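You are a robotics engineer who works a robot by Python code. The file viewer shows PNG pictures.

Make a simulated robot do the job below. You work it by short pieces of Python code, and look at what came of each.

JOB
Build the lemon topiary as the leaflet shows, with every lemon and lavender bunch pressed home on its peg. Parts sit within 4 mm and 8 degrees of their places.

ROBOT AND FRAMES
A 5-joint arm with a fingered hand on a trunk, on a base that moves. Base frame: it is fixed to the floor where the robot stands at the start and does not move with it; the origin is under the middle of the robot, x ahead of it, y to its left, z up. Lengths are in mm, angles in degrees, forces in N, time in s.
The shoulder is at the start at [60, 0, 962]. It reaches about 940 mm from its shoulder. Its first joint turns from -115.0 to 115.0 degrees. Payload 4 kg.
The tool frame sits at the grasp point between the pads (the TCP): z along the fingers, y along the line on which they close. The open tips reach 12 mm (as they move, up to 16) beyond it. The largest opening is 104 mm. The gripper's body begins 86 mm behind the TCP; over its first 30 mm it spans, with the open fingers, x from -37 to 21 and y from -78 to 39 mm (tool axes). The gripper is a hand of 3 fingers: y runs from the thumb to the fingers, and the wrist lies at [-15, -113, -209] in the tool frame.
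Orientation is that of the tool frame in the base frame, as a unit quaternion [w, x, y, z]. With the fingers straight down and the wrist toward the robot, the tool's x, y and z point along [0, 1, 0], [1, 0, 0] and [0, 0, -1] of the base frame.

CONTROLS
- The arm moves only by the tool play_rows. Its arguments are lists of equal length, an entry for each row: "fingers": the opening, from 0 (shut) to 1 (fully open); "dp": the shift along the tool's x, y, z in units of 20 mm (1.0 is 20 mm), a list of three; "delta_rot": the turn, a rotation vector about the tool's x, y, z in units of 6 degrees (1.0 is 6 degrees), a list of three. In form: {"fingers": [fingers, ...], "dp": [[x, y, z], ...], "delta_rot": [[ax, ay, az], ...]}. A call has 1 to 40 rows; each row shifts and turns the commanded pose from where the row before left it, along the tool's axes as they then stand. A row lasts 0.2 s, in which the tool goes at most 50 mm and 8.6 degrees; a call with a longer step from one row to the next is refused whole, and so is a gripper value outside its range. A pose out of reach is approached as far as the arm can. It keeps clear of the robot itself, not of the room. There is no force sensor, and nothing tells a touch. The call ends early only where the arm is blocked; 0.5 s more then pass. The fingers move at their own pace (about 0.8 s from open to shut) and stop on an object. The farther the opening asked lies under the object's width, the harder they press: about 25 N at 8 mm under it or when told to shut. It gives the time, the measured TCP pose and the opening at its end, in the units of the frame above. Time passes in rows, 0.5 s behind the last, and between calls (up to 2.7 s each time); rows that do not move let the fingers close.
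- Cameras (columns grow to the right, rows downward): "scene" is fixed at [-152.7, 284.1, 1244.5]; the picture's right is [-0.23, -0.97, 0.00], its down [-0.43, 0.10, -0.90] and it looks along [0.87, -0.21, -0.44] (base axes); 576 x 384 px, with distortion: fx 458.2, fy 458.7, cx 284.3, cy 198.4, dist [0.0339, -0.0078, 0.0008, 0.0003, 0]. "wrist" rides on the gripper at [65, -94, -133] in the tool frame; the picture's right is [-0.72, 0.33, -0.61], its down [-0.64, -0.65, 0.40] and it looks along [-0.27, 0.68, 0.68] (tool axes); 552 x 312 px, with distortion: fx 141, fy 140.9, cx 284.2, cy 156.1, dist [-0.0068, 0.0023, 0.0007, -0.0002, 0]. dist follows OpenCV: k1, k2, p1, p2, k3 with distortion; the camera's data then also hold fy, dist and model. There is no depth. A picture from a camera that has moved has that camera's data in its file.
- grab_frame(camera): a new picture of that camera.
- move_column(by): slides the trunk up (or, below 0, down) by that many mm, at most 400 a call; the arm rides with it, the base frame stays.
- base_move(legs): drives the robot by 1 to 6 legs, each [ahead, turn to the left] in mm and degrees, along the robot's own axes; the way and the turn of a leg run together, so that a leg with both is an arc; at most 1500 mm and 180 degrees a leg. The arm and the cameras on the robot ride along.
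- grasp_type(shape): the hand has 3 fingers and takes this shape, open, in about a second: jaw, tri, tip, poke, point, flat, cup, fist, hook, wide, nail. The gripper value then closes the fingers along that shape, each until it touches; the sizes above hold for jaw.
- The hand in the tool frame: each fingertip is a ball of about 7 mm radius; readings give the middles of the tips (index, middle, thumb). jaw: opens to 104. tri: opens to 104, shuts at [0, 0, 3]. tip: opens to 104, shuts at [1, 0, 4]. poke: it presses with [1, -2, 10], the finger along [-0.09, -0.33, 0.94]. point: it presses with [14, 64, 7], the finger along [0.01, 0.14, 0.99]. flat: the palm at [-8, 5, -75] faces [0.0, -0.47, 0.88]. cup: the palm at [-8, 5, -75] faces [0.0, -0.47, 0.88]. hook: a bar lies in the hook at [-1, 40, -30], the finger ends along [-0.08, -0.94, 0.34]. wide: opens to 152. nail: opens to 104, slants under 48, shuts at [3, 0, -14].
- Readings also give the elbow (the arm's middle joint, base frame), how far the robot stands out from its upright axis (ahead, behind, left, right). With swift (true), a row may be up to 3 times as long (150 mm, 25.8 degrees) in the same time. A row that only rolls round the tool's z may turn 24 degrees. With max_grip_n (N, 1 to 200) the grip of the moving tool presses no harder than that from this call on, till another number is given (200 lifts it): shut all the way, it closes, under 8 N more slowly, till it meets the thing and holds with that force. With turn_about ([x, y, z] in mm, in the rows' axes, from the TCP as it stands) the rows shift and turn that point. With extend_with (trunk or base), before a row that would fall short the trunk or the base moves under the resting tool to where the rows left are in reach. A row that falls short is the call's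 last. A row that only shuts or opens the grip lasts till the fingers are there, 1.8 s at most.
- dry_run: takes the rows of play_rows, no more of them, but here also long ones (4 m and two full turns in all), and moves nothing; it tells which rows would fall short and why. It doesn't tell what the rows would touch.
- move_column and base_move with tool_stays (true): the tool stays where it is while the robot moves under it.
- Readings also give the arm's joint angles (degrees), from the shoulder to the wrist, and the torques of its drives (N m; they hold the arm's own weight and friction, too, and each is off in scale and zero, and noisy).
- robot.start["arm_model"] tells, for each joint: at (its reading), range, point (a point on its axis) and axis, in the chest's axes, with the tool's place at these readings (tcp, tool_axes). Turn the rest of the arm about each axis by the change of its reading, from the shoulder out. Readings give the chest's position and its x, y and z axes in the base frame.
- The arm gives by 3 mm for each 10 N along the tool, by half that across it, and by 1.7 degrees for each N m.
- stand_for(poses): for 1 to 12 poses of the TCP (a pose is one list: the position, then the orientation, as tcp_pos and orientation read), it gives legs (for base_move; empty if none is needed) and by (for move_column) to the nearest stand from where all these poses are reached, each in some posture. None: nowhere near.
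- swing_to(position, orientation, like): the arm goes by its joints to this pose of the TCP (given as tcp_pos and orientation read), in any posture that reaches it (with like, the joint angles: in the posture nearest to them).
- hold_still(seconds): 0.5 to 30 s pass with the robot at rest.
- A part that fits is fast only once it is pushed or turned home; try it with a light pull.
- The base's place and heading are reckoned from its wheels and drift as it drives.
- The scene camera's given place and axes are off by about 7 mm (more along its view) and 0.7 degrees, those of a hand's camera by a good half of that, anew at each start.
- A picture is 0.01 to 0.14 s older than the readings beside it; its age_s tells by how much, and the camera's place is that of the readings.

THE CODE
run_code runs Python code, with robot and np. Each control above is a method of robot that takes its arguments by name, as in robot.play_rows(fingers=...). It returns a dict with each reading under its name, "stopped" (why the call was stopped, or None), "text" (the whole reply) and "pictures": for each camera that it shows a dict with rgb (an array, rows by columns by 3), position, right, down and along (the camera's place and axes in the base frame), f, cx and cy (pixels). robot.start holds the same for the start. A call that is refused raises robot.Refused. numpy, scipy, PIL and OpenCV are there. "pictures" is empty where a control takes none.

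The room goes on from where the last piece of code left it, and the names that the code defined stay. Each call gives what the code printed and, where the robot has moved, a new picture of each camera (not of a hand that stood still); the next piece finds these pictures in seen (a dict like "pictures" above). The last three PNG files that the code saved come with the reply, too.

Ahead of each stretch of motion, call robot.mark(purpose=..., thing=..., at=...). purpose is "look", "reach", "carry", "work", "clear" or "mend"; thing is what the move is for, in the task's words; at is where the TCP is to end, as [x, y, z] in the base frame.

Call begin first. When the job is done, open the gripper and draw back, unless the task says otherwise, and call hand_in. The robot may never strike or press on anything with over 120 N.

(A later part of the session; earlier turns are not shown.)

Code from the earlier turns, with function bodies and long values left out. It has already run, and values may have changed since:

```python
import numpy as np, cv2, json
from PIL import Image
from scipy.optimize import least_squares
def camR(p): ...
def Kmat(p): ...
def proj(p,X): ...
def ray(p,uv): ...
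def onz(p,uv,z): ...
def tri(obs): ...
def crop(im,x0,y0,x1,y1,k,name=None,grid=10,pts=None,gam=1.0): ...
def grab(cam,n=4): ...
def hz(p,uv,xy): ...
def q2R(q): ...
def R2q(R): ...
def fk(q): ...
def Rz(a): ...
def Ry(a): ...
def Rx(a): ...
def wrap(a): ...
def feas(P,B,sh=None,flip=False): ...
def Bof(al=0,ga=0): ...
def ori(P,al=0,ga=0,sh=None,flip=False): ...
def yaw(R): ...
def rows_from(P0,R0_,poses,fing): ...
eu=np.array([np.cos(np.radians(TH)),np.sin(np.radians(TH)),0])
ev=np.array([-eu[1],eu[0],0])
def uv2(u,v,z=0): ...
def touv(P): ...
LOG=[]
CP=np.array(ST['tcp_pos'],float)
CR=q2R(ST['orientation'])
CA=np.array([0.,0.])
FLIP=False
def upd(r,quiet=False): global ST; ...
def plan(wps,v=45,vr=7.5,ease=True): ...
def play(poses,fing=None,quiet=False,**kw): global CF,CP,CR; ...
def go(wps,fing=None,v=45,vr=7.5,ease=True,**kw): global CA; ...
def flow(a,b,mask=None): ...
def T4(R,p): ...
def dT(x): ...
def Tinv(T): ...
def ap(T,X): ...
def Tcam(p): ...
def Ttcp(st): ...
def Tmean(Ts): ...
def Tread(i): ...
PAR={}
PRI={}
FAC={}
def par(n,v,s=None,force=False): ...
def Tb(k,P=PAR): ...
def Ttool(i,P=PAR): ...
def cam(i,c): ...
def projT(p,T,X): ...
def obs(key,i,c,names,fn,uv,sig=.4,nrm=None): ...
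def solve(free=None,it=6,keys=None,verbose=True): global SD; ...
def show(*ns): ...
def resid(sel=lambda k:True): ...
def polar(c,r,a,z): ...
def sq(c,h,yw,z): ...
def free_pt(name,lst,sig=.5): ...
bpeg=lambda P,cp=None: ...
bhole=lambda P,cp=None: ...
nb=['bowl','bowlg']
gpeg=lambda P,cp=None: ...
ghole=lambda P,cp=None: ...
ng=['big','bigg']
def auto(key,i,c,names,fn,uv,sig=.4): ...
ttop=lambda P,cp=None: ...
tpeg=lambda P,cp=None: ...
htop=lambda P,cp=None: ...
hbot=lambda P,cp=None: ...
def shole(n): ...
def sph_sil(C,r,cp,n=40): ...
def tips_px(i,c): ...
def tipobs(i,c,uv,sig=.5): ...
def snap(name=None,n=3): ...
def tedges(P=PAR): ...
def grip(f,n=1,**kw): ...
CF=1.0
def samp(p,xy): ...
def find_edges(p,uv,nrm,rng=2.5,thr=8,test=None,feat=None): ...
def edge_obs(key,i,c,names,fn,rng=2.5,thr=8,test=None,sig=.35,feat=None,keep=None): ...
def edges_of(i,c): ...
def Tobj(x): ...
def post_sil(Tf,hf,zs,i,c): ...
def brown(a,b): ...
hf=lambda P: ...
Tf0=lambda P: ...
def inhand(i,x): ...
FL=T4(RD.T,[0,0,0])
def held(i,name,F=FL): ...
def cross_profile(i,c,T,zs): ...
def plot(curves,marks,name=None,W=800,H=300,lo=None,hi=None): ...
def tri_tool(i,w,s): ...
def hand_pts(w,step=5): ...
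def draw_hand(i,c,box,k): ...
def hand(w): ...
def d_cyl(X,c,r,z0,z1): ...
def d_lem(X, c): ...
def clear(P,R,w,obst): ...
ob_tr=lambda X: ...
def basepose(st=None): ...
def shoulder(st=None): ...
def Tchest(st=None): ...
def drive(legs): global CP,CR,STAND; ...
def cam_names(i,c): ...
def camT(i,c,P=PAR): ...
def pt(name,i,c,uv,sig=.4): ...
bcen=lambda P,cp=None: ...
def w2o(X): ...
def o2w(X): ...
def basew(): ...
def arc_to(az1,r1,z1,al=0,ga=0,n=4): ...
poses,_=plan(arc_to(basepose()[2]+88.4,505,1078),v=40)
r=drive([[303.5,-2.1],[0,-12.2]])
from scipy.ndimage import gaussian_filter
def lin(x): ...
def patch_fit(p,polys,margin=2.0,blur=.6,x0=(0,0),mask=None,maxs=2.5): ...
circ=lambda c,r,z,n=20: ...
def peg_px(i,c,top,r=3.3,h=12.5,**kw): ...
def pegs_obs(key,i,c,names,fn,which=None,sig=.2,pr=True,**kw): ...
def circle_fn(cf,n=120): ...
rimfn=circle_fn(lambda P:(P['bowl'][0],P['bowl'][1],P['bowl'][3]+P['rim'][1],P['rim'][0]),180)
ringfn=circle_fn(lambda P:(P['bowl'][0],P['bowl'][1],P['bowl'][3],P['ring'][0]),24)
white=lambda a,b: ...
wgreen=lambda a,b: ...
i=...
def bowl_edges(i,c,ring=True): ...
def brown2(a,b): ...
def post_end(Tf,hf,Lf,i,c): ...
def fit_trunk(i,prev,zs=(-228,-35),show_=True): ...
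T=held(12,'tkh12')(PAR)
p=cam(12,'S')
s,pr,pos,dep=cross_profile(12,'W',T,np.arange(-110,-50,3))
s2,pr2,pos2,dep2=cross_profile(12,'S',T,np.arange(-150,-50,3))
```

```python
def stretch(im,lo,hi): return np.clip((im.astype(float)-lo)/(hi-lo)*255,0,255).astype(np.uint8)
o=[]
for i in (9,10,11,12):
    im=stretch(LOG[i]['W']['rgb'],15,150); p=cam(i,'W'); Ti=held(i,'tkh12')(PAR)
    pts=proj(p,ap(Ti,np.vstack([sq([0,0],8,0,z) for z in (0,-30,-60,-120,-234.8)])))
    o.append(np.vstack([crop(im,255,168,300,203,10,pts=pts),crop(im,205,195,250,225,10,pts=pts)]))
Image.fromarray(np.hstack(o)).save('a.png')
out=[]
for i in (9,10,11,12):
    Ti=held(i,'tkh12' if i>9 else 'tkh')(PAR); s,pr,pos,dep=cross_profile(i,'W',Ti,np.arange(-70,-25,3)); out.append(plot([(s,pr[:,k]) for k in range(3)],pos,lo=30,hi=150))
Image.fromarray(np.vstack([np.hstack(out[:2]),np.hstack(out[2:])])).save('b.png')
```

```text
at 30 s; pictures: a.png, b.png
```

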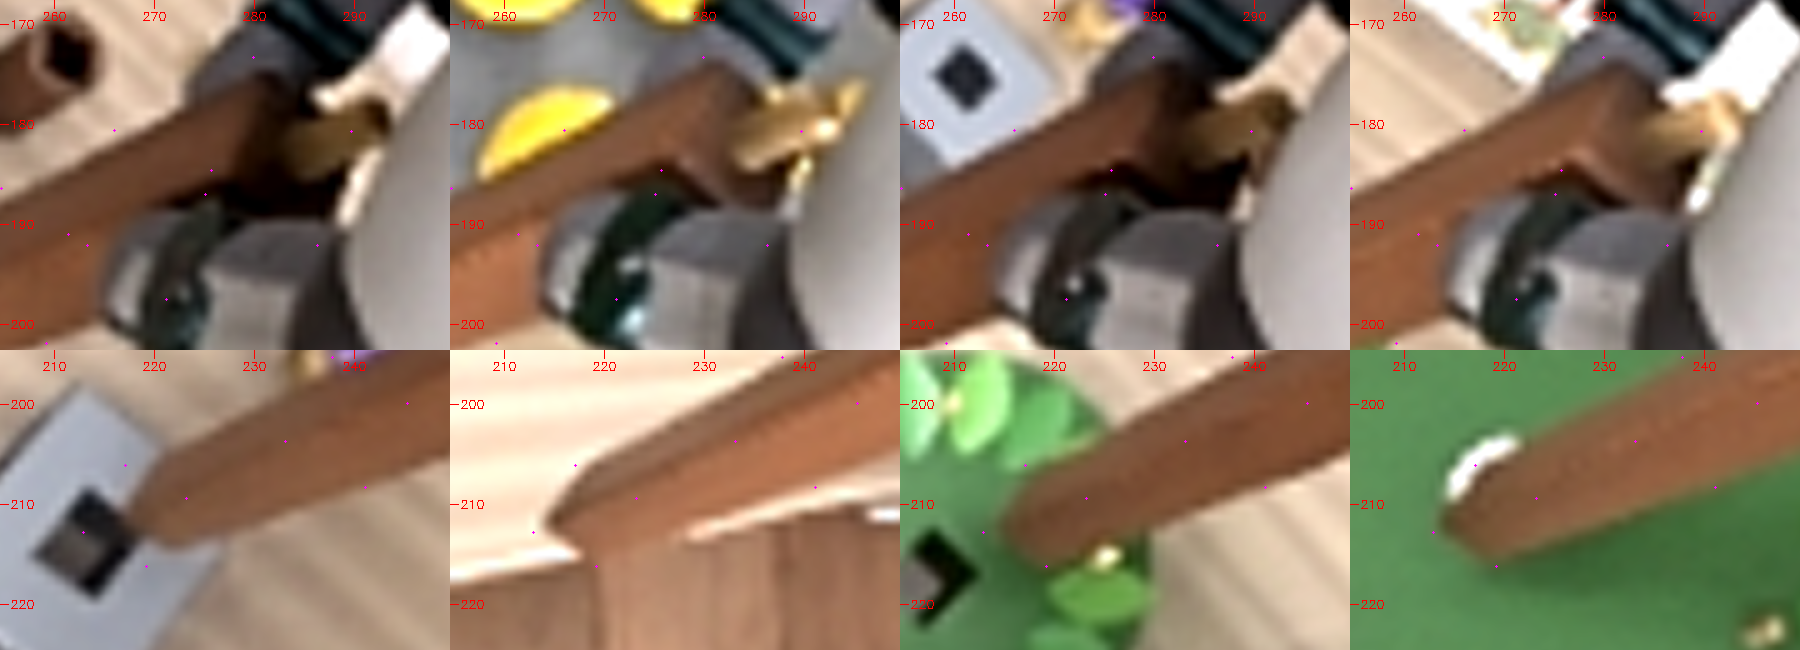

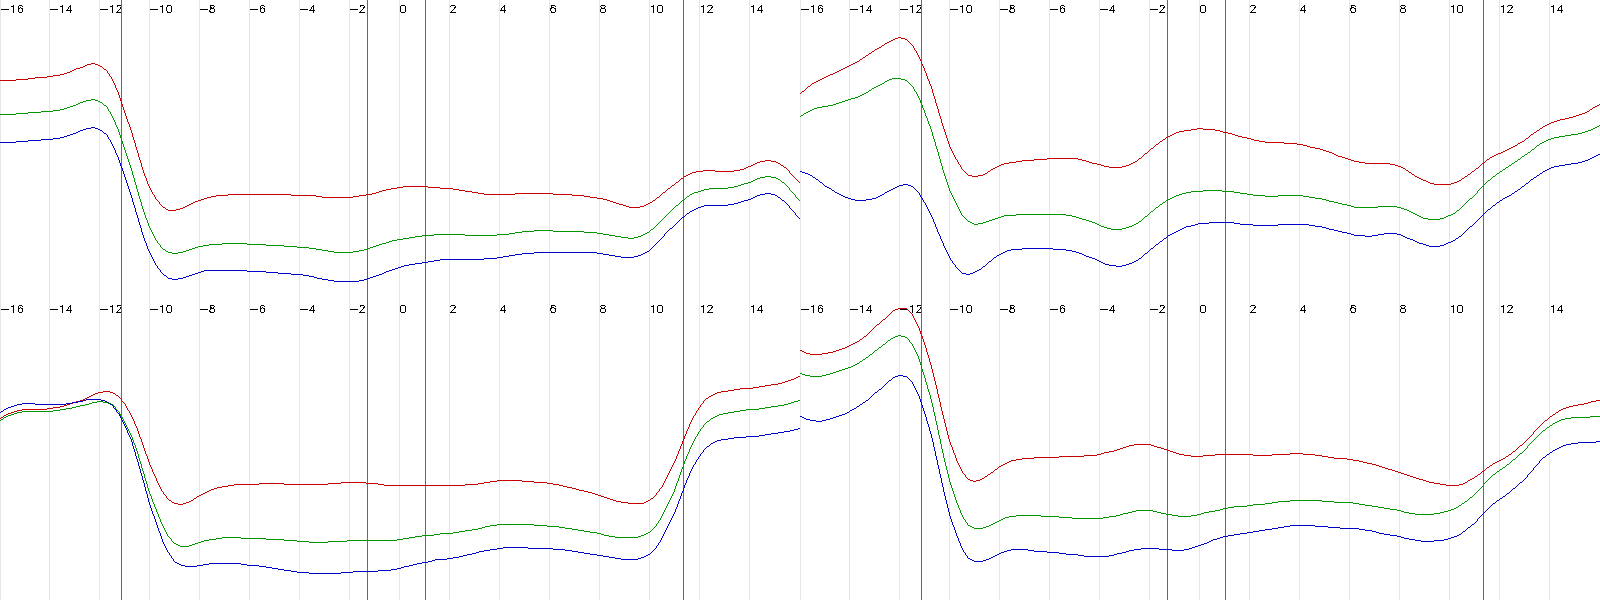

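```python
def aim(ft,target,al=None,ga=None,i=-1):
    """commanded TCP that takes tool point ft to the world point target, keeping the last seen tracking error"""
    i=i%len(LOG); al=CA[0] if al is None else al; ga=CA[1] if ga is None else ga; d=LOG[i]
    now=ap(Ttool(i),ft); dl=Tb(d['stand'])[:3,:3].T@(np.array(target,float)-now); P=d['CP']+dl
    for k in range(4): P=d['CP']+dl-(ori(P,al,ga,flip=FLIP)-d['CR'])@ft
    return (P,al,ga)
Th=FL@Tobj(PAR['tkh12']); ft=ap(Th,[0,0,-PAR['tkL'][0]]); B=PAR['bowl']; print(ft)
for al,ga in((0,0),(-2,0),(-2,1),(-2,-1)):
    w=aim(ft,B[[0,1,3]]+[0,0,5],al,ga); Rn=Ttool(12)[:3,:3]@CR.T@ori(*w); Tn=Rn@Th[:3,:3]; print(al,ga,w[0],yaw(Rn).round(1),np.degrees(Tn[:,2]@np.c_[eu,ev]).round(2).tolist())
w=aim(ft,B[[0,1,3]]+[0,0,5],-2,1)
Tn=Ttool(12)[:3,:3]@CR.T@ori(*w)@Th[:3,:3]
if abs(np.degrees(Tn[:,2]@eu))>.6: w=aim(ft,B[[0,1,3]]+[0,0,5],-2,-1)
print(w)
r=go([(w[0]+[0,0,15],w[1],w[2]),w],v=14); print(r['fingertips'])
snap('foot over socket')
def locate(i=-1,which=None):
    i=i%len(LOG); pegs_obs('bpeg',i,'W',nb,bpeg,which); bowl_edges(i,'W',False); solve(['n%d'%i,'b%d'%LOG[i]['stand']],verbose=False); show('n%d'%i,'b%d'%LOG[i]['stand'])
locate(-1,[1,2,3,4,5]); T,bot=fit_trunk(-1,'tkh12')
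i=len(LOG)-1
crop(LOG[i]['W'],195,180,255,235,14,'a.png',pts=proj(cam(i,'W'),bhole(PAR)),gam=.7); crop(LOG[i]['S'],295,170,335,210,20,'b.png',pts=proj(cam(i,'S'),np.vstack([bhole(PAR),ap(T,sq([0,0],8,0,-PAR['tkL'][0]))])),gam=.7)
```

```text
[  2.7  -4.5 223.9]
0 0 [ 698.2  -10.3 1039.2] 27.8 [0.69, -0.89]
-2 0 [ 694.1   -3.3 1039.2] 31.6 [0.77, 1.16]
-2 1 [ 697.4   -1.2 1039.1] 31.7 [1.77, 1.15]
-2 -1 [ 690.8   -5.3 1039.2] 31.5 [-0.22, 1.18]
(array([ 690.8,   -5.3, 1039.2]), -2, -1)
t 31.7 stop None tcp [ 695.4   -3.  1038.8] err [ 4.6  2.3 -0.4] rot err [-0.13, 0.0, -0.36] w 15.5 q [-86.6, 2.7, 0.0, 101.9, 0.0, 37.4, -3.1] chest [210.9, -213.1, 962.3]
[[1.9, 12.4, 3.2], [-9.3, -3.2, -58.0], [2.6, -13.1, 2.2]]
bpeg 13 W [(1, [0.07, 0.4], np.float64(8.9)), (2, [0.38, 0.21], np.float64(8.7)), (3, [0.05, 0.3], np.float64(8.8)), (4, [0.01, 0.66], np.float64(8.7)), (5, [0.04, 0.74], np.float64(8.4))]
n13 [0.36, 0.2, 0.12, -0.04, 0.07, -0.05] +- [0.22, 0.21, 0.22, 0.05, 0.05, 0.06]
b2 [-1.37, 8.53, 0.61] +- [0.08, 0.1, 0.04]
tkh13 [-0.71, -0.92, 8.94, 0.87, 1.12, 7.18] +- [0.6, 0.48, 0.59, 0.15, 0.17, 1.67]
('bpeg', 13, 'W') 10 rms 0.19 max 0.40
('rim', 13, 'W') 98 rms 0.11 max 0.37
('tsil', 13, 'W') 62 rms 0.19 max 0.66
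('tsil', 13, 'S') 65 rms 0.24 max 1.08
('tend', 13, 'W') 10 rms 0.15 max 0.31
('tend', 13, 'S') 4 rms 0.85 max 1.45
yaw 38.6 bowl 32.0 lean [-0.38, 0.98] foot - socket [-2.09, 0.66, 2.82]
at 32 s; pictures: scene, wrist, a.png, b.png
```

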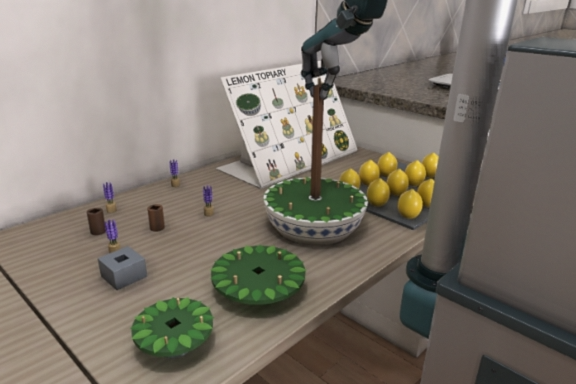

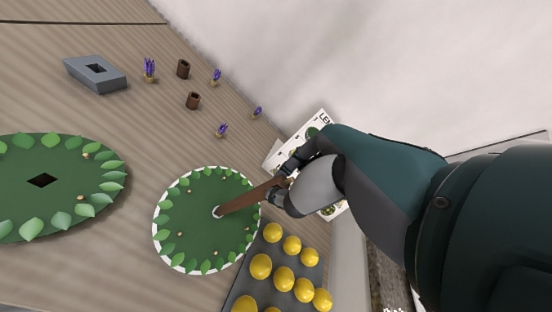

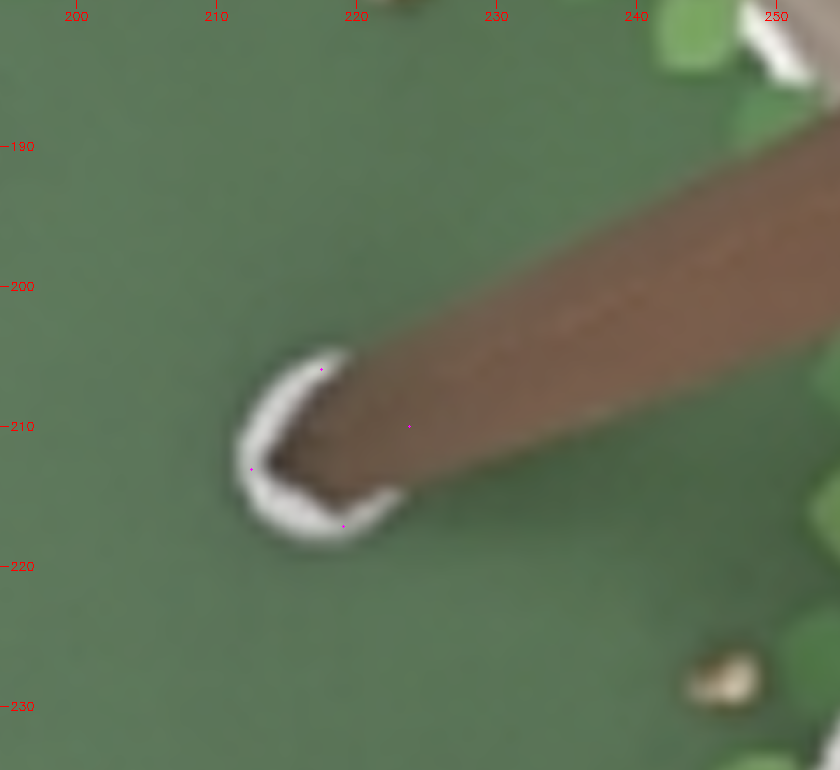

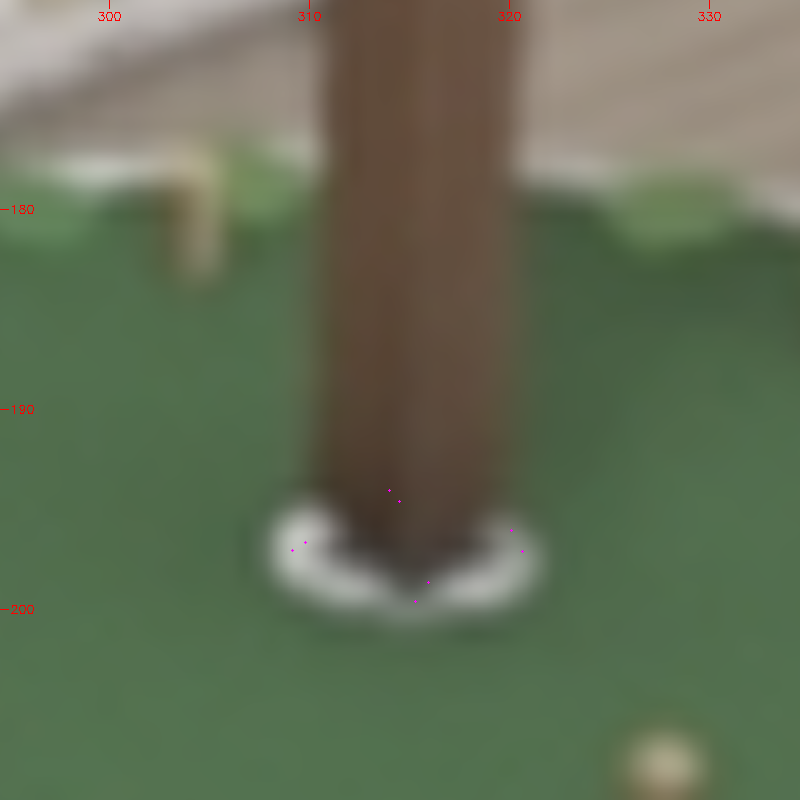

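```python
NS=np.array([.8,.8,.6,.1,.1,.1])
for n in PAR:
    if n[0]=='n' and n[1:].isdigit(): PRI[n]=(np.zeros(6),NS.copy())
def cam_names(i,c):
    par('n%d'%i,np.zeros(6),NS); k=LOG[i]['stand']
    return ['wc','n%d'%i,'b%d'%k] if c=='W' else ['sc']
for c in 'WS': FAC.pop(('tend',13,c),None)
x=PAR['tkh12'].copy(); x[5]=0.5
for n in('tkh12','tkh13'): par(n,x,[1,1.5,1,3,3,1],force=True)
FAC['same13']=(['tkh12','tkh13'],lambda P:(P['tkh12']-P['tkh13'])/[.2,.2,.2,.3,.3,.5],1)
FAC[('same',13,'x')]=FAC.pop('same13')
solve(); bowl_edges(13,'W'); solve(); show('tkh12','tkh13','tkL','b2','wc','sc','bowl','trunkg',*['n%d'%i for i in (0,1,2,3,9,10,11,12,13)]); resid(lambda k:k[1] in(12,13))
T=held(13,'tkh13')(PAR); bot=ap(T,[0,0,-PAR['tkL'][0]]); B=PAR['bowl']; print('foot - socket',(bot-B[[0,1,3]]).round(2).tolist(),np.degrees(np.arctan2(T[1,0],T[0,0])),np.degrees(T[:2,2]))
```

```text
solved 220 params, rms 0.68 n 1497
solved 220 params, rms 0.68 n 1504
tkh12 [-0.76, -0.22, 10.92, 0.74, 0.8, 0.96] +- [0.62, 0.69, 0.68, 0.16, 0.2, 0.71]
tkh13 [-0.8, -0.25, 10.92, 0.72, 0.96, 1.01] +- [0.62, 0.69, 0.68, 0.2, 0.25, 0.71]
tkL [235.27] +- [1.51]
b2 [-2.25, 7.55, 0.65] +- [0.8, 0.37, 0.12]
wc [4.62, -2.29, 2.36, -0.44, 0.12, -0.06] +- [0.97, 0.8, 1.08, 0.09, 0.09, 0.07]
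sc [2.19, 3.94, 1.94, 0.03, 0.52, -0.65] +- [1.48, 1.91, 1.2, 0.09, 0.1, 0.07]
bowl [698.52, -0.87, 31.92, 809.67] +- [1.0, 0.69, 0.11, 1.49]
trunkg [7.58, 13.75] +- [0.02, 0.5]
n0 [-0.1, 0.15, 0.14, -0.03, -0.02, 0.01] +- [0.67, 0.68, 0.55, 0.09, 0.09, 0.09]
n1 [-1.7, -1.26, -0.21, -0.02, 0.02, 0.12] +- [0.44, 0.5, 0.34, 0.07, 0.07, 0.07]
n2 [0.18, -0.02, -0.08, 0.07, -0.08, -0.1] +- [0.41, 0.43, 0.36, 0.08, 0.06, 0.06]
n3 [0.33, 0.58, 0.25, 0.01, 0.01, 0.01] +- [0.44, 0.48, 0.48, 0.08, 0.08, 0.09]
n9 [-0.15, 0.29, -0.05, -0.03, -0.0, -0.04] +- [0.47, 0.57, 0.55, 0.09, 0.07, 0.09]
n10 [0.4, -0.11, -0.51, 0.02, 0.01, -0.03] +- [0.68, 0.69, 0.42, 0.08, 0.07, 0.08]
n11 [-0.33, -0.25, 0.04, 0.03, 0.01, 0.03] +- [0.69, 0.69, 0.54, 0.09, 0.07, 0.08]
n12 [0.5, 1.14, 0.13, 0.07, -0.05, 0.07] +- [0.54, 0.53, 0.36, 0.07, 0.07, 0.09]
n13 [0.37, 0.59, 0.12, -0.05, 0.03, -0.07] +- [0.55, 0.52, 0.38, 0.08, 0.08, 0.09]
('bpeg', 12, 'W') 10 rms 0.11 max 0.26
('lf3', 12, 'W') 2 rms 0.14 max 0.18
('lf4', 12, 'W') 2 rms 0.17 max 0.22
('lf5', 12, 'W') 2 rms 0.16 max 0.22
('lavA', 12, 'W') 2 rms 0.48 max 0.63
('gpeg', 12, 'W') 6 rms 0.06 max 0.10
('rim', 12, 'W') 98 rms 0.10 max 0.32
('ring', 12, 'W') 2 rms 0.20 max 0.22
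('tsil', 12, 'W') 63 rms 0.12 max 0.32
('tsil', 12, 'S') 65 rms 0.34 max 1.28
('tend', 12, 'W') 8 rms 0.19 max 0.31
('tend', 12, 'S') 8 rms 0.05 max 0.07
('bpeg', 13, 'W') 10 rms 0.16 max 0.33
('rim', 13, 'W') 97 rms 0.10 max 0.29
('tsil', 13, 'W') 62 rms 0.19 max 0.61
('tsil', 13, 'S') 65 rms 0.27 max 0.97
('same', 13, 'x') 6 rms 0.25 max 0.54
('ring', 13, 'W') 8 rms 0.22 max 0.34
foot - socket [-2.3, 0.81, 4.9] 32.50659371510035 [-0.6  1.1]
at 32 s; pictures: none, as the robot has not moved
```

```python
ft=ap(FL@Tobj(PAR['tkh13']),[0,0,-PAR['tkL'][0]])
w=aim(ft,B[[0,1,3]]+[0,0,3]); print(w[0]-CP)
r=go([w],v=5); snap('foot 2'); i=len(LOG)-1
def locate(i=-1,which=None,ring=False,pr=False):
    i=i%len(LOG); 
    for it in range(2):
        pegs_obs('bpeg',i,'W',nb,bpeg,which,pr=pr); bowl_edges(i,'W',ring); solve(['n%d'%i],verbose=False)
    show('n%d'%i)
locate(i,[1,2,3,4,5],True)
print('foot - socket',(ap(Ttool(i),ft)-B[[0,1,3]]).round(2).tolist(),'moved',(Ttool(i)[:3,3]-Ttool(i-1)[:3,3]).round(2).tolist(),'read',(Tread(i)[:3,3]-Tread(i-1)[:3,3]).round(2).tolist())
T=held(i,'tkh13')(PAR); F=ap(T,np.vstack([sq([0,0],8,0,z-PAR['tkL'][0]) for z in(0,15,30)]))
crop(LOG[i]['W'],200,195,235,225,24,'a.png',pts=proj(cam(i,'W'),F),gam=.6); crop(LOG[i]['S'],295,170,335,210,20,'b.png',pts=proj(cam(i,'S'),F),gam=.7)
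```

```text
[ 2.3 -0.8 -1.9]
t 32.1 stop None tcp [ 698.1   -5.3 1035.8] err [ 5.   0.8 -1.5] rot err [0.03, 0.05, -0.16] w 15.5 q [-86.4, 2.9, 0.0, 102.0, 0.0, 37.1, -3.2] chest [210.9, -213.2, 962.3]
n14 [0.6, 0.7, -1.13, -0.04, -0.0, -0.05] +- [0.36, 0.35, 0.27, 0.08, 0.08, 0.08]
foot - socket [-0.81, -0.51, 2.82] moved [1.56, -1.54, -2.08] read [1.61, -1.83, -3.33]
at 32 s; pictures: scene, wrist, a.png, b.png
```

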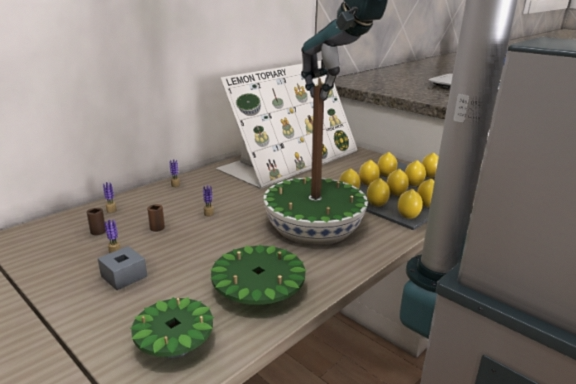

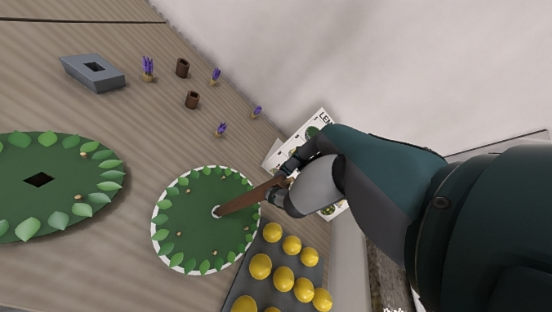

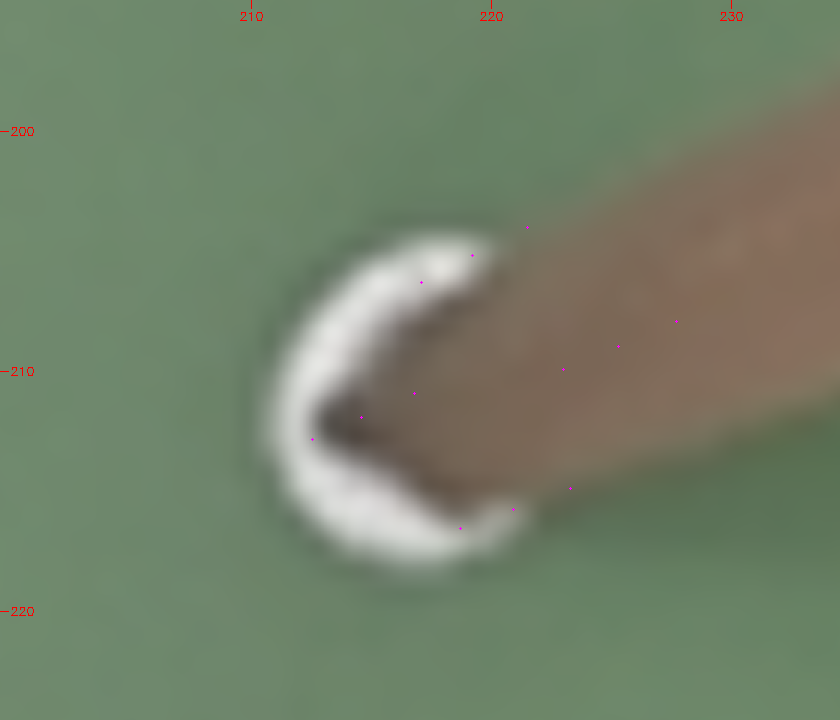

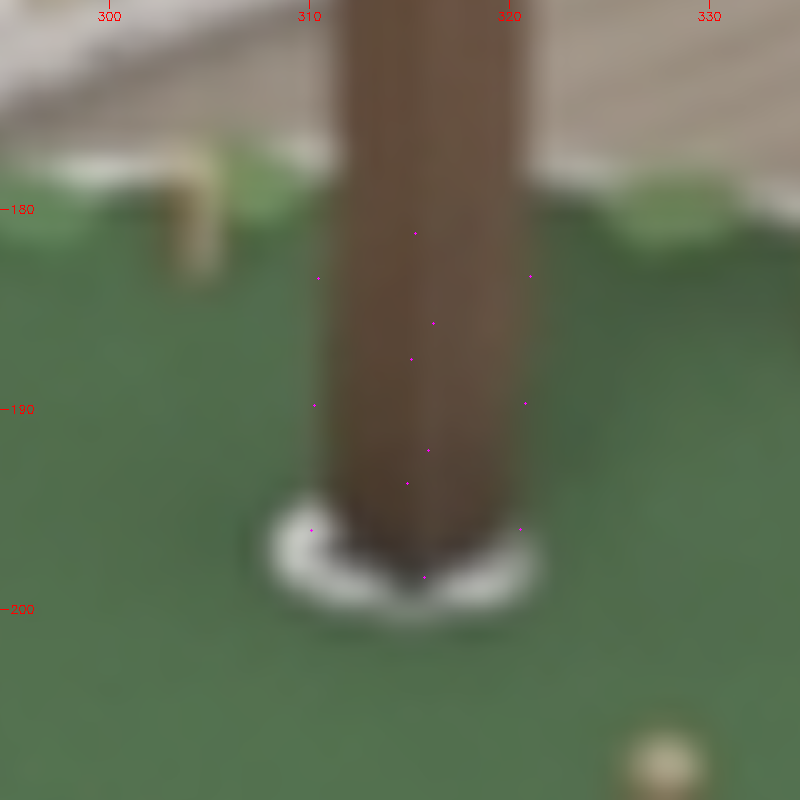

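```python
P0=CP.copy()
poses=[(P0+[.6,.5,-dz],ori(P0+[.6,.5,-dz],*CA)) for dz in (0.5,2,4,6,9,12)]
r=play(poses); print(r['fingertips'],r['joint torques']); snap('foot in'); i=len(LOG)-1
locate(i,[1,2,3,4,5])
print('foot - socket',(ap(Ttool(i),ft)-B[[0,1,3]]).round(2).tolist(),'moved',(Ttool(i)[:3,3]-Ttool(i-1)[:3,3]).round(2).tolist())
crop(LOG[i]['W'],200,165,300,230,12,'a.png',gam=.6); crop(LOG[i]['S'],290,70,350,210,8,'b.png',gam=.7)
p,f=flow(LOG[i-1]['W']['rgb'],LOG[i]['W']['rgb'],cv2.circle(np.zeros((312,552),np.uint8),(284,179),9,255,-1)); print(p,f.round(2).tolist())
```

```text
t 33.8 stop None tcp [ 699.2   -5.3 1025. ] err [ 5.5  0.3 -0.3] rot err [0.03, 0.05, -0.19] w 15.5 q [-86.4, 3.5, 0.0, 103.1, 0.0, 35.4, -3.2] chest [210.8, -213.2, 962.3]
[[1.9, 12.4, 3.2], [-9.3, -3.2, -58.0], [2.6, -13.1, 2.2]] [0.16, -7.1, 0.46, -9.27, -0.01, -1.14, -0.01]
n15 [0.85, 1.13, -0.76, -0.05, 0.02, -0.02] +- [0.34, 0.33, 0.26, 0.08, 0.09, 0.08]
foot - socket [0.83, 0.52, -8.37] moved [1.63, 1.15, -11.18]
[[287. 177.]] [[0.07000000029802322, -0.07000000029802322]]
at 34 s; pictures: scene, wrist, a.png, b.png
```

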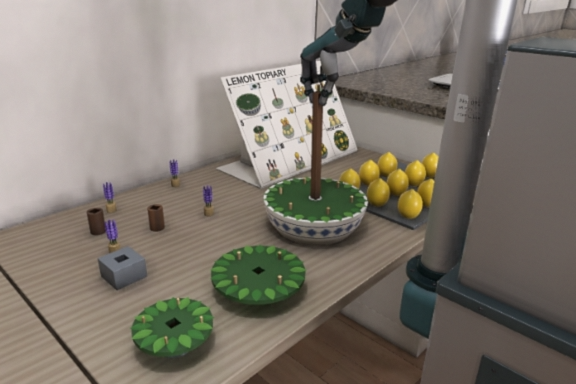

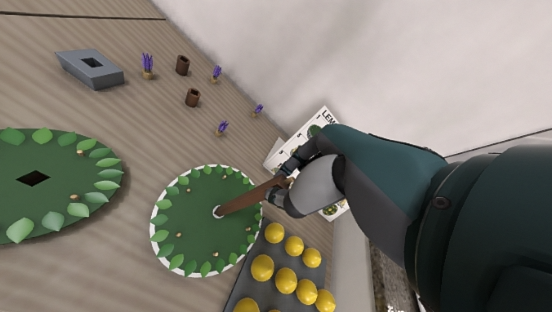

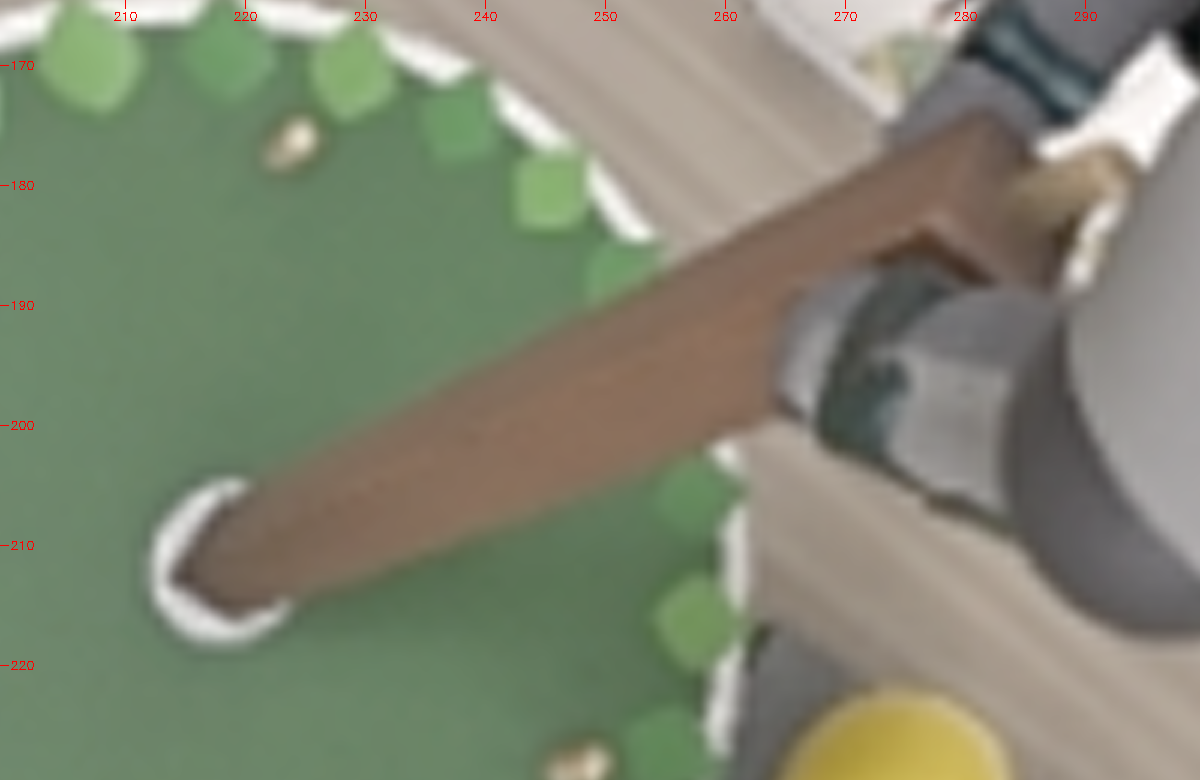

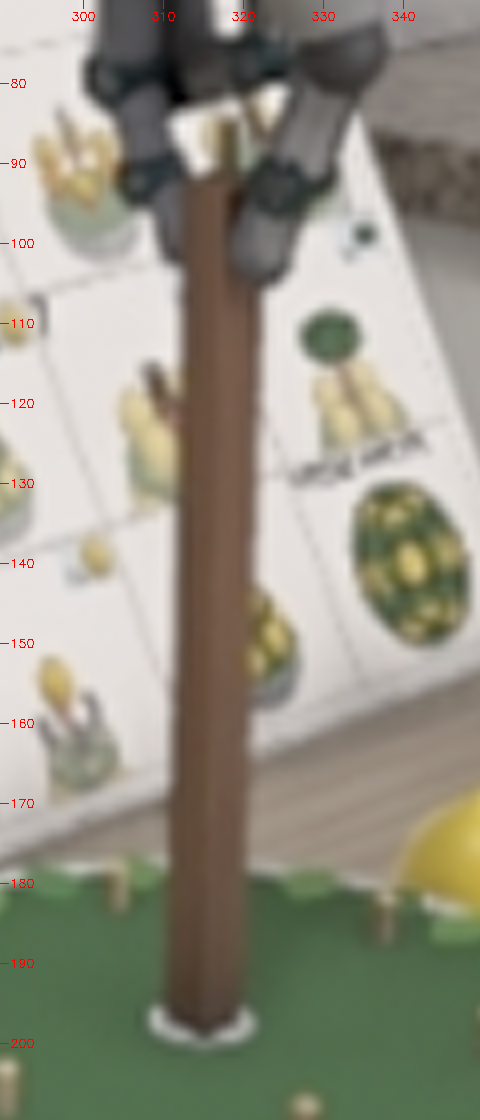

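```python
def lean_after(Th,w,i=-1):
    i=i%len(LOG); Tn=Ttool(i)[:3,:3]@LOG[i]['CR'].T@ori(*w,flip=FLIP)@Th[:3,:3]; return np.degrees(Tn[:2,2]),np.degrees(np.arctan2(Tn[1,0],Tn[0,0]))
def upright(Th,ft,target,i=-1):
    r=least_squares(lambda a:lean_after(Th,aim(ft,target,a[0],a[1],i),i)[0],CA+.01,diff_step=1e-3); return aim(ft,target,*r.x,i)
Th=FL@Tobj(PAR['tkh13'])
w1=upright(Th,ft,B[[0,1,3]]+[0,0,-20]); w2=upright(Th,ft,B[[0,1,3]]+[0,0,-52]); print(w1,w2,lean_after(Th,w2))
r=go([w1,w2],v=8); print(r['fingertips'],r['joint torques']); snap('52 deep'); i=len(LOG)-1
locate(i,[1,2,3,4,5])
print('foot - socket',(ap(Ttool(i),ft)-B[[0,1,3]]).round(2).tolist())
crop(LOG[i]['W'],200,165,300,230,12,'a.png',gam=.6); crop(LOG[i]['S'],290,70,350,210,8,'b.png',gam=.7)
```

```text
(array([ 695.2,  -10.2, 1013.8]), np.float64(-0.8056903821932536), np.float64(-1.026643809204804)) (array([695.2, -10.2, 981.8]), np.float64(-0.8056903821932536), np.float64(-1.026643809204804)) (array([0., 0.]), np.float64(30.231780602624365))
t 35.4 stop None tcp [701.6  -9.8 983.5] err [6.4 0.4 1.7] rot err [0.07, -0.09, -0.19] w 15.5 q [-85.7, 4.8, 0.0, 108.5, 0.0, 28.4, -1.3] chest [210.6, -213.2, 962.4]
[[1.9, 12.4, 3.2], [-9.3, -3.2, -58.0], [1.8, -12.7, 1.7]] [-0.07, -5.87, 0.45, -7.59, -0.01, -0.34, -0.02]
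n16 [1.03, -0.05, -0.14, -0.01, 0.01, -0.02] +- [0.29, 0.28, 0.22, 0.08, 0.09, 0.08]
foot - socket [0.46, -0.29, -49.44]
at 35 s; pictures: scene, wrist, a.png, b.png
```

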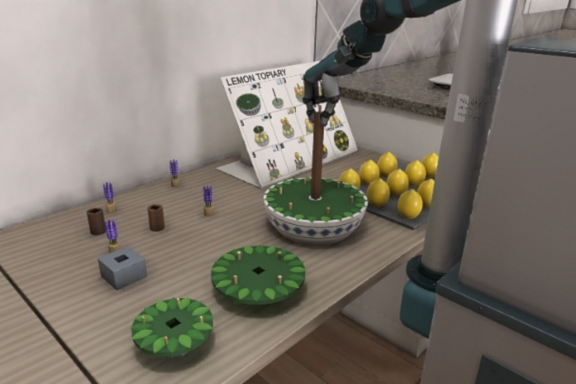

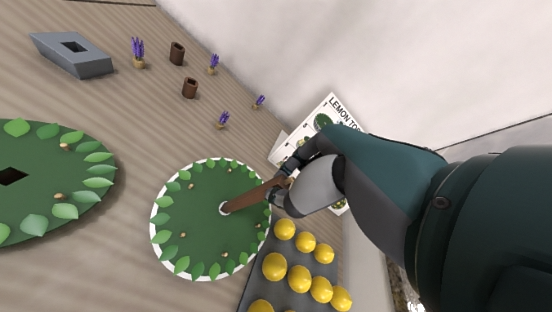

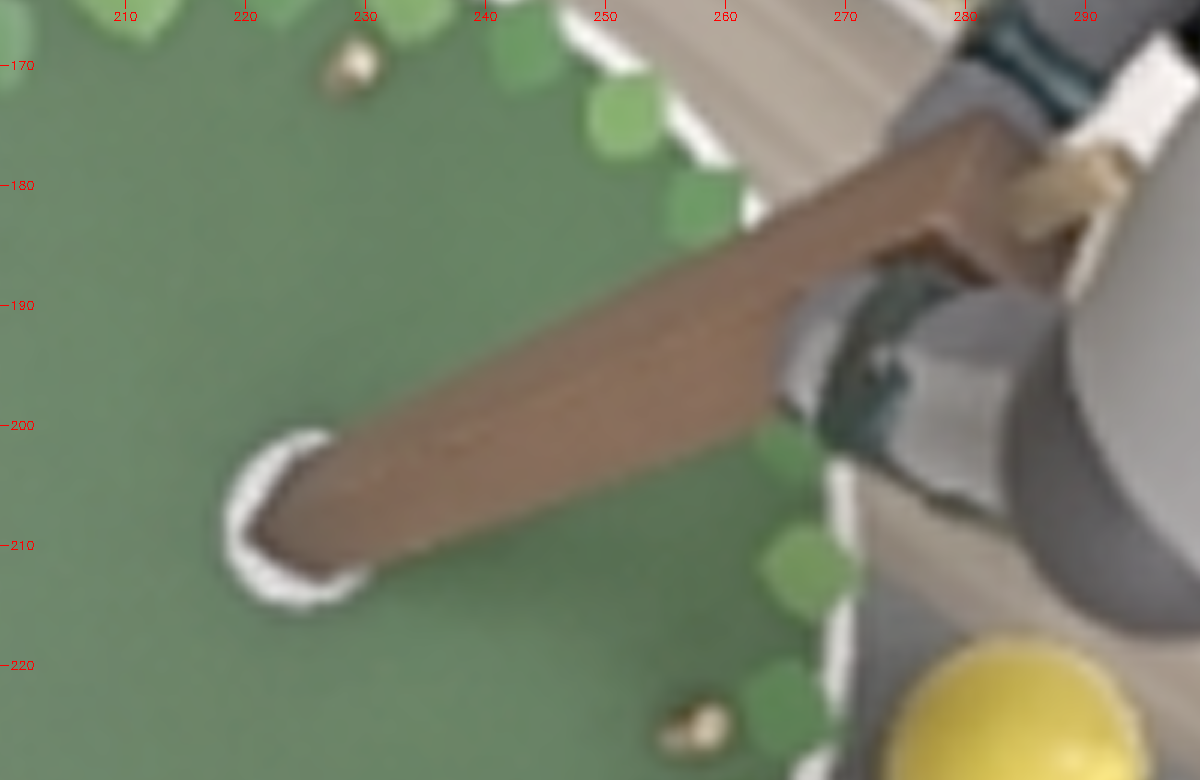

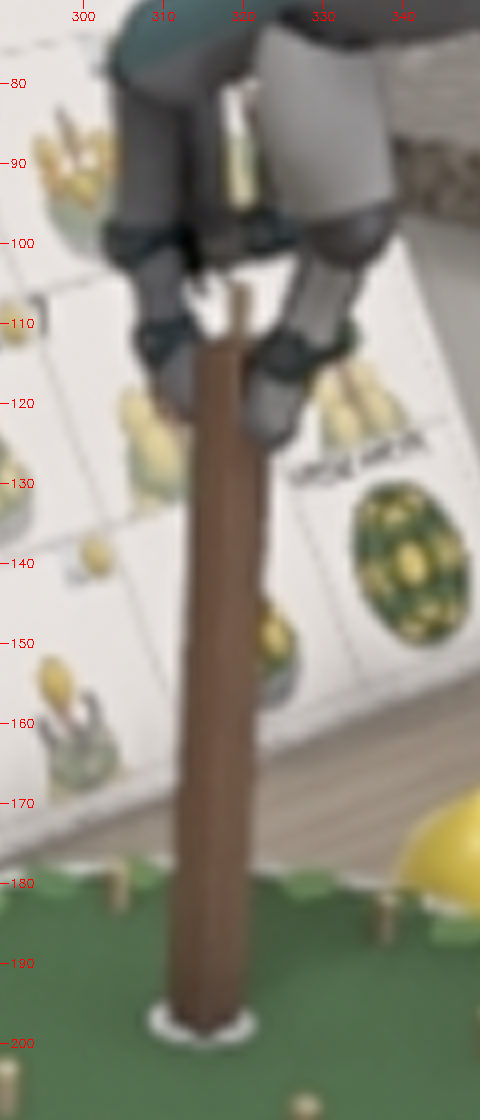

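```python
robot.mark(purpose='work',thing='trunk',at=[float(x) for x in CP-[0,0,4]])
r=go([(CP-[0,0,4.5],*CA)],v=2.5,ease=False); print(r['fingertips'],r['joint torques']); snap('trunk pressed'); i=len(LOG)-1
locate(i,[1,2,3,4,5])
print('foot - socket',(ap(Ttool(i),ft)-B[[0,1,3]]).round(2).tolist())
Image.fromarray(np.hstack([crop(LOG[k]['S'],300,90,340,135,16,gam=.7) for k in(i-1,i)])).save('a.png')
```

```text
t 36.2 stop None tcp [701.8 -10.3 983.9] err [ 6.6 -0.1  6.6] rot err [0.14, -0.4, -0.08] w 15.6 q [-85.7, 5.0, 0.0, 108.6, 0.0, 28.1, -1.3] chest [210.8, -214.2, 963.3]
[[1.9, 12.4, 3.2], [-9.3, -3.2, -58.0], [1.8, -12.7, 1.7]] [0.16, -3.36, 0.55, -3.91, -0.01, 0.7, -0.08]
n17 [1.76, 0.48, 0.3, 0.0, 0.06, -0.0] +- [0.29, 0.27, 0.22, 0.08, 0.09, 0.08]
foot - socket [1.98, 0.33, -49.84]
at 36 s; pictures: scene, wrist, a.png
```

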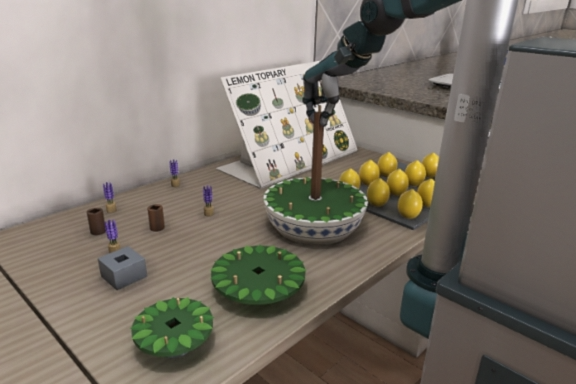

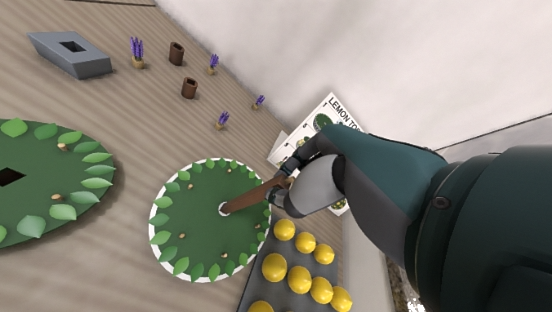

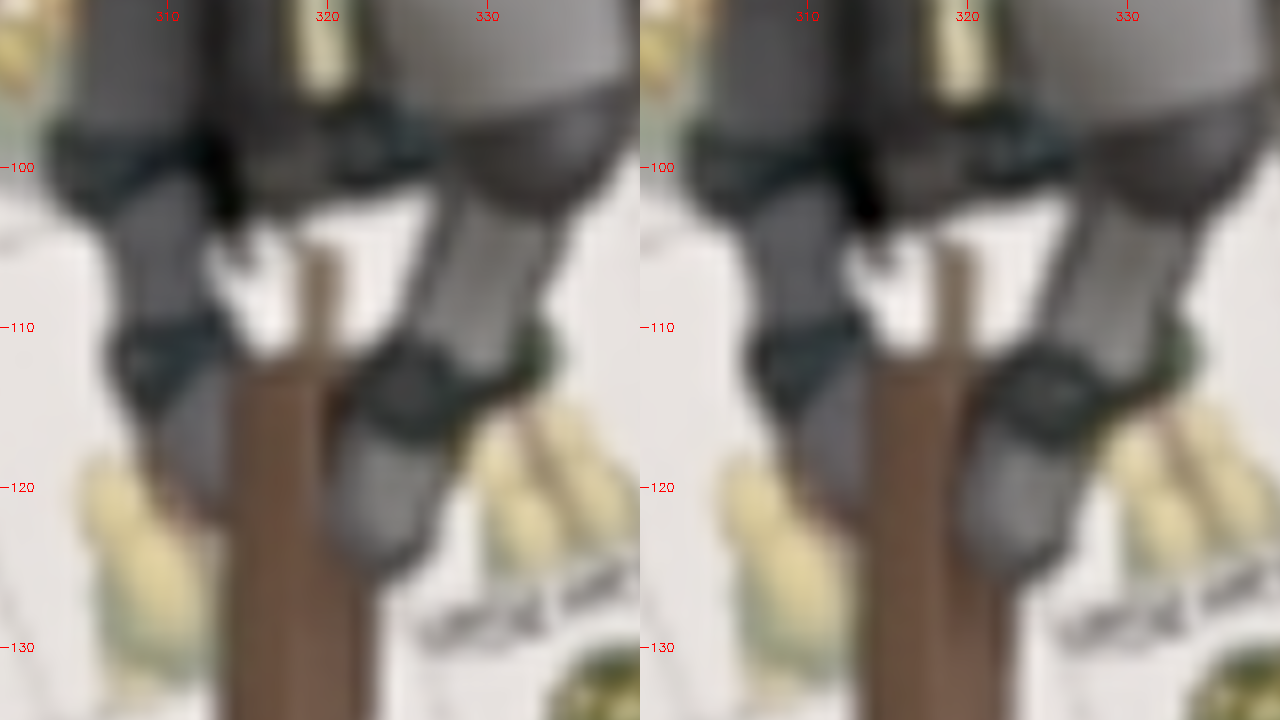

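```python
r=go([(CP+[0,0,10.5],*CA)],v=6,ease=False); print(r['fingertips'],r['joint torques']); snap('trunk pulled'); i=len(LOG)-1
locate(i,[1,2,3,4,5])
print('foot - socket',(ap(Ttool(i),ft)-B[[0,1,3]]).round(2).tolist())
Image.fromarray(np.hstack([crop(LOG[k]['S'],300,90,340,135,16,gam=.7) for k in(i-1,i)])).save('a.png')
```

```text
t 37.2 stop None tcp [700.4  -9.6 987.1] err [ 5.2  0.6 -0.7] rot err [0.07, -0.09, -0.28] w 15.5 q [-85.7, 4.7, 0.0, 108.0, 0.0, 29.1, -1.3] chest [211.0, -212.7, 961.5]
[[1.9, 12.4, 3.2], [-9.3, -3.2, -58.0], [1.8, -12.7, 1.7]] [-0.3, -7.92, 0.41, -9.77, -0.01, -0.98, 0.06]
n18 [0.99, 0.79, 0.09, -0.04, 0.02, -0.03] +- [0.29, 0.28, 0.22, 0.08, 0.09, 0.08]
foot - socket [0.96, -0.46, -46.45]
at 37 s; pictures: scene, wrist, a.png
```

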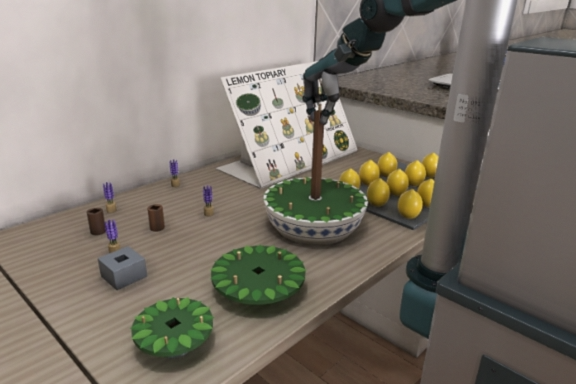

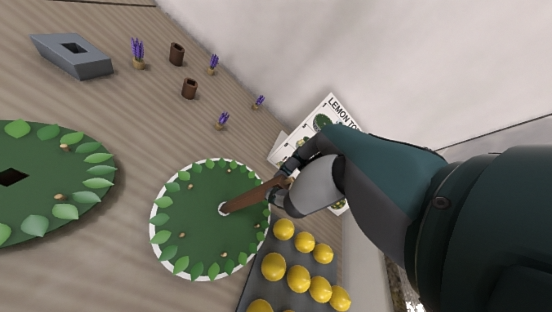

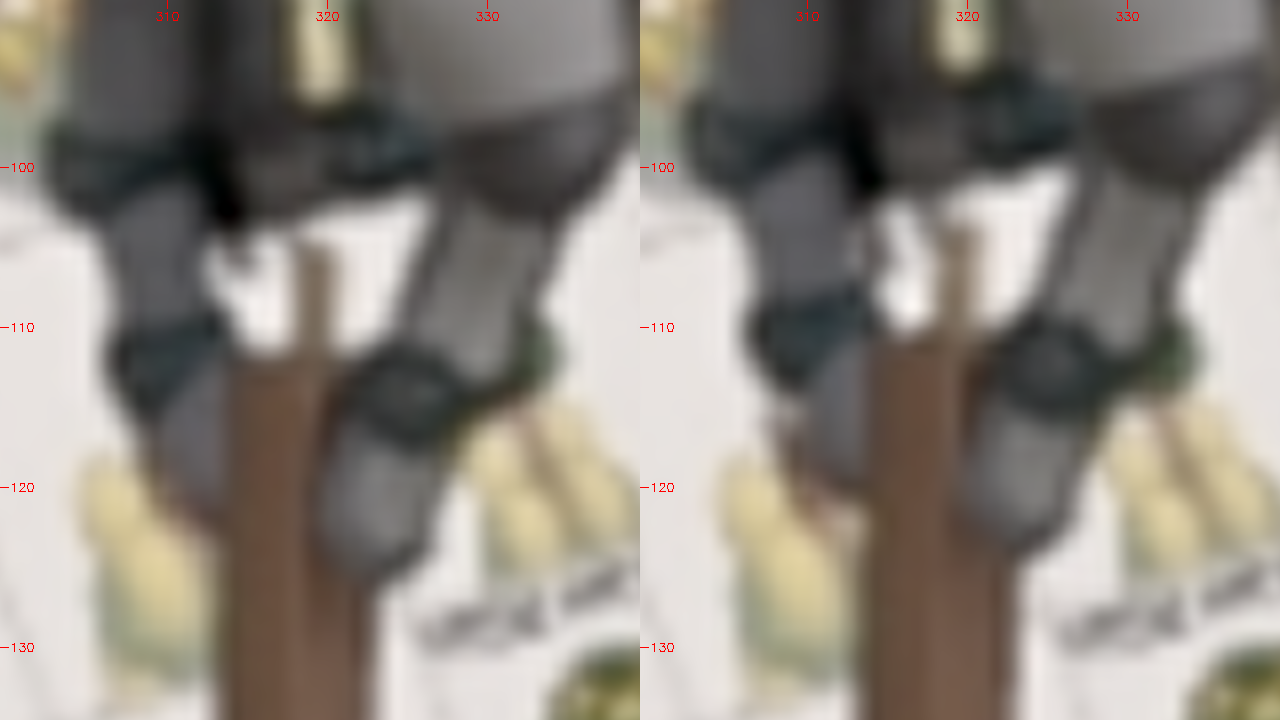

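```python
r=go([(CP-[0,0,15.5],*CA)],v=5,ease=False); print(r['fingertips'],r['joint torques']); snap('trunk pressed 2'); i=len(LOG)-1
locate(i,[1,2,3,4,5])
print('foot - socket',(ap(Ttool(i),ft)-B[[0,1,3]]).round(2).tolist())
Image.fromarray(np.hstack([crop(LOG[k]['S'],300,90,340,135,16,gam=.7) for k in(i-2,i)])).save('a.png')
```

```text
t 38.5 stop None tcp [701.5  -9.7 975.6] err [6.3 0.5 3.3] rot err [0.11, -0.25, -0.2] w 14.5 q [-85.7, 5.5, 0.0, 109.3, 0.0, 26.9, -1.3] chest [211.4, -213.1, 960.9]
[[1.6, 9.1, 2.1], [-8.8, -3.1, -59.3], [3.1, -12.2, 1.7]] [-0.22, -5.09, 0.48, -6.06, -0.01, -0.24, -0.01]
n19 [1.36, 1.18, -0.07, -0.02, 0.03, 0.01] +- [0.27, 0.26, 0.21, 0.08, 0.08, 0.08]
foot - socket [2.66, -0.07, -58.58]
at 39 s; pictures: scene, wrist, a.png
```

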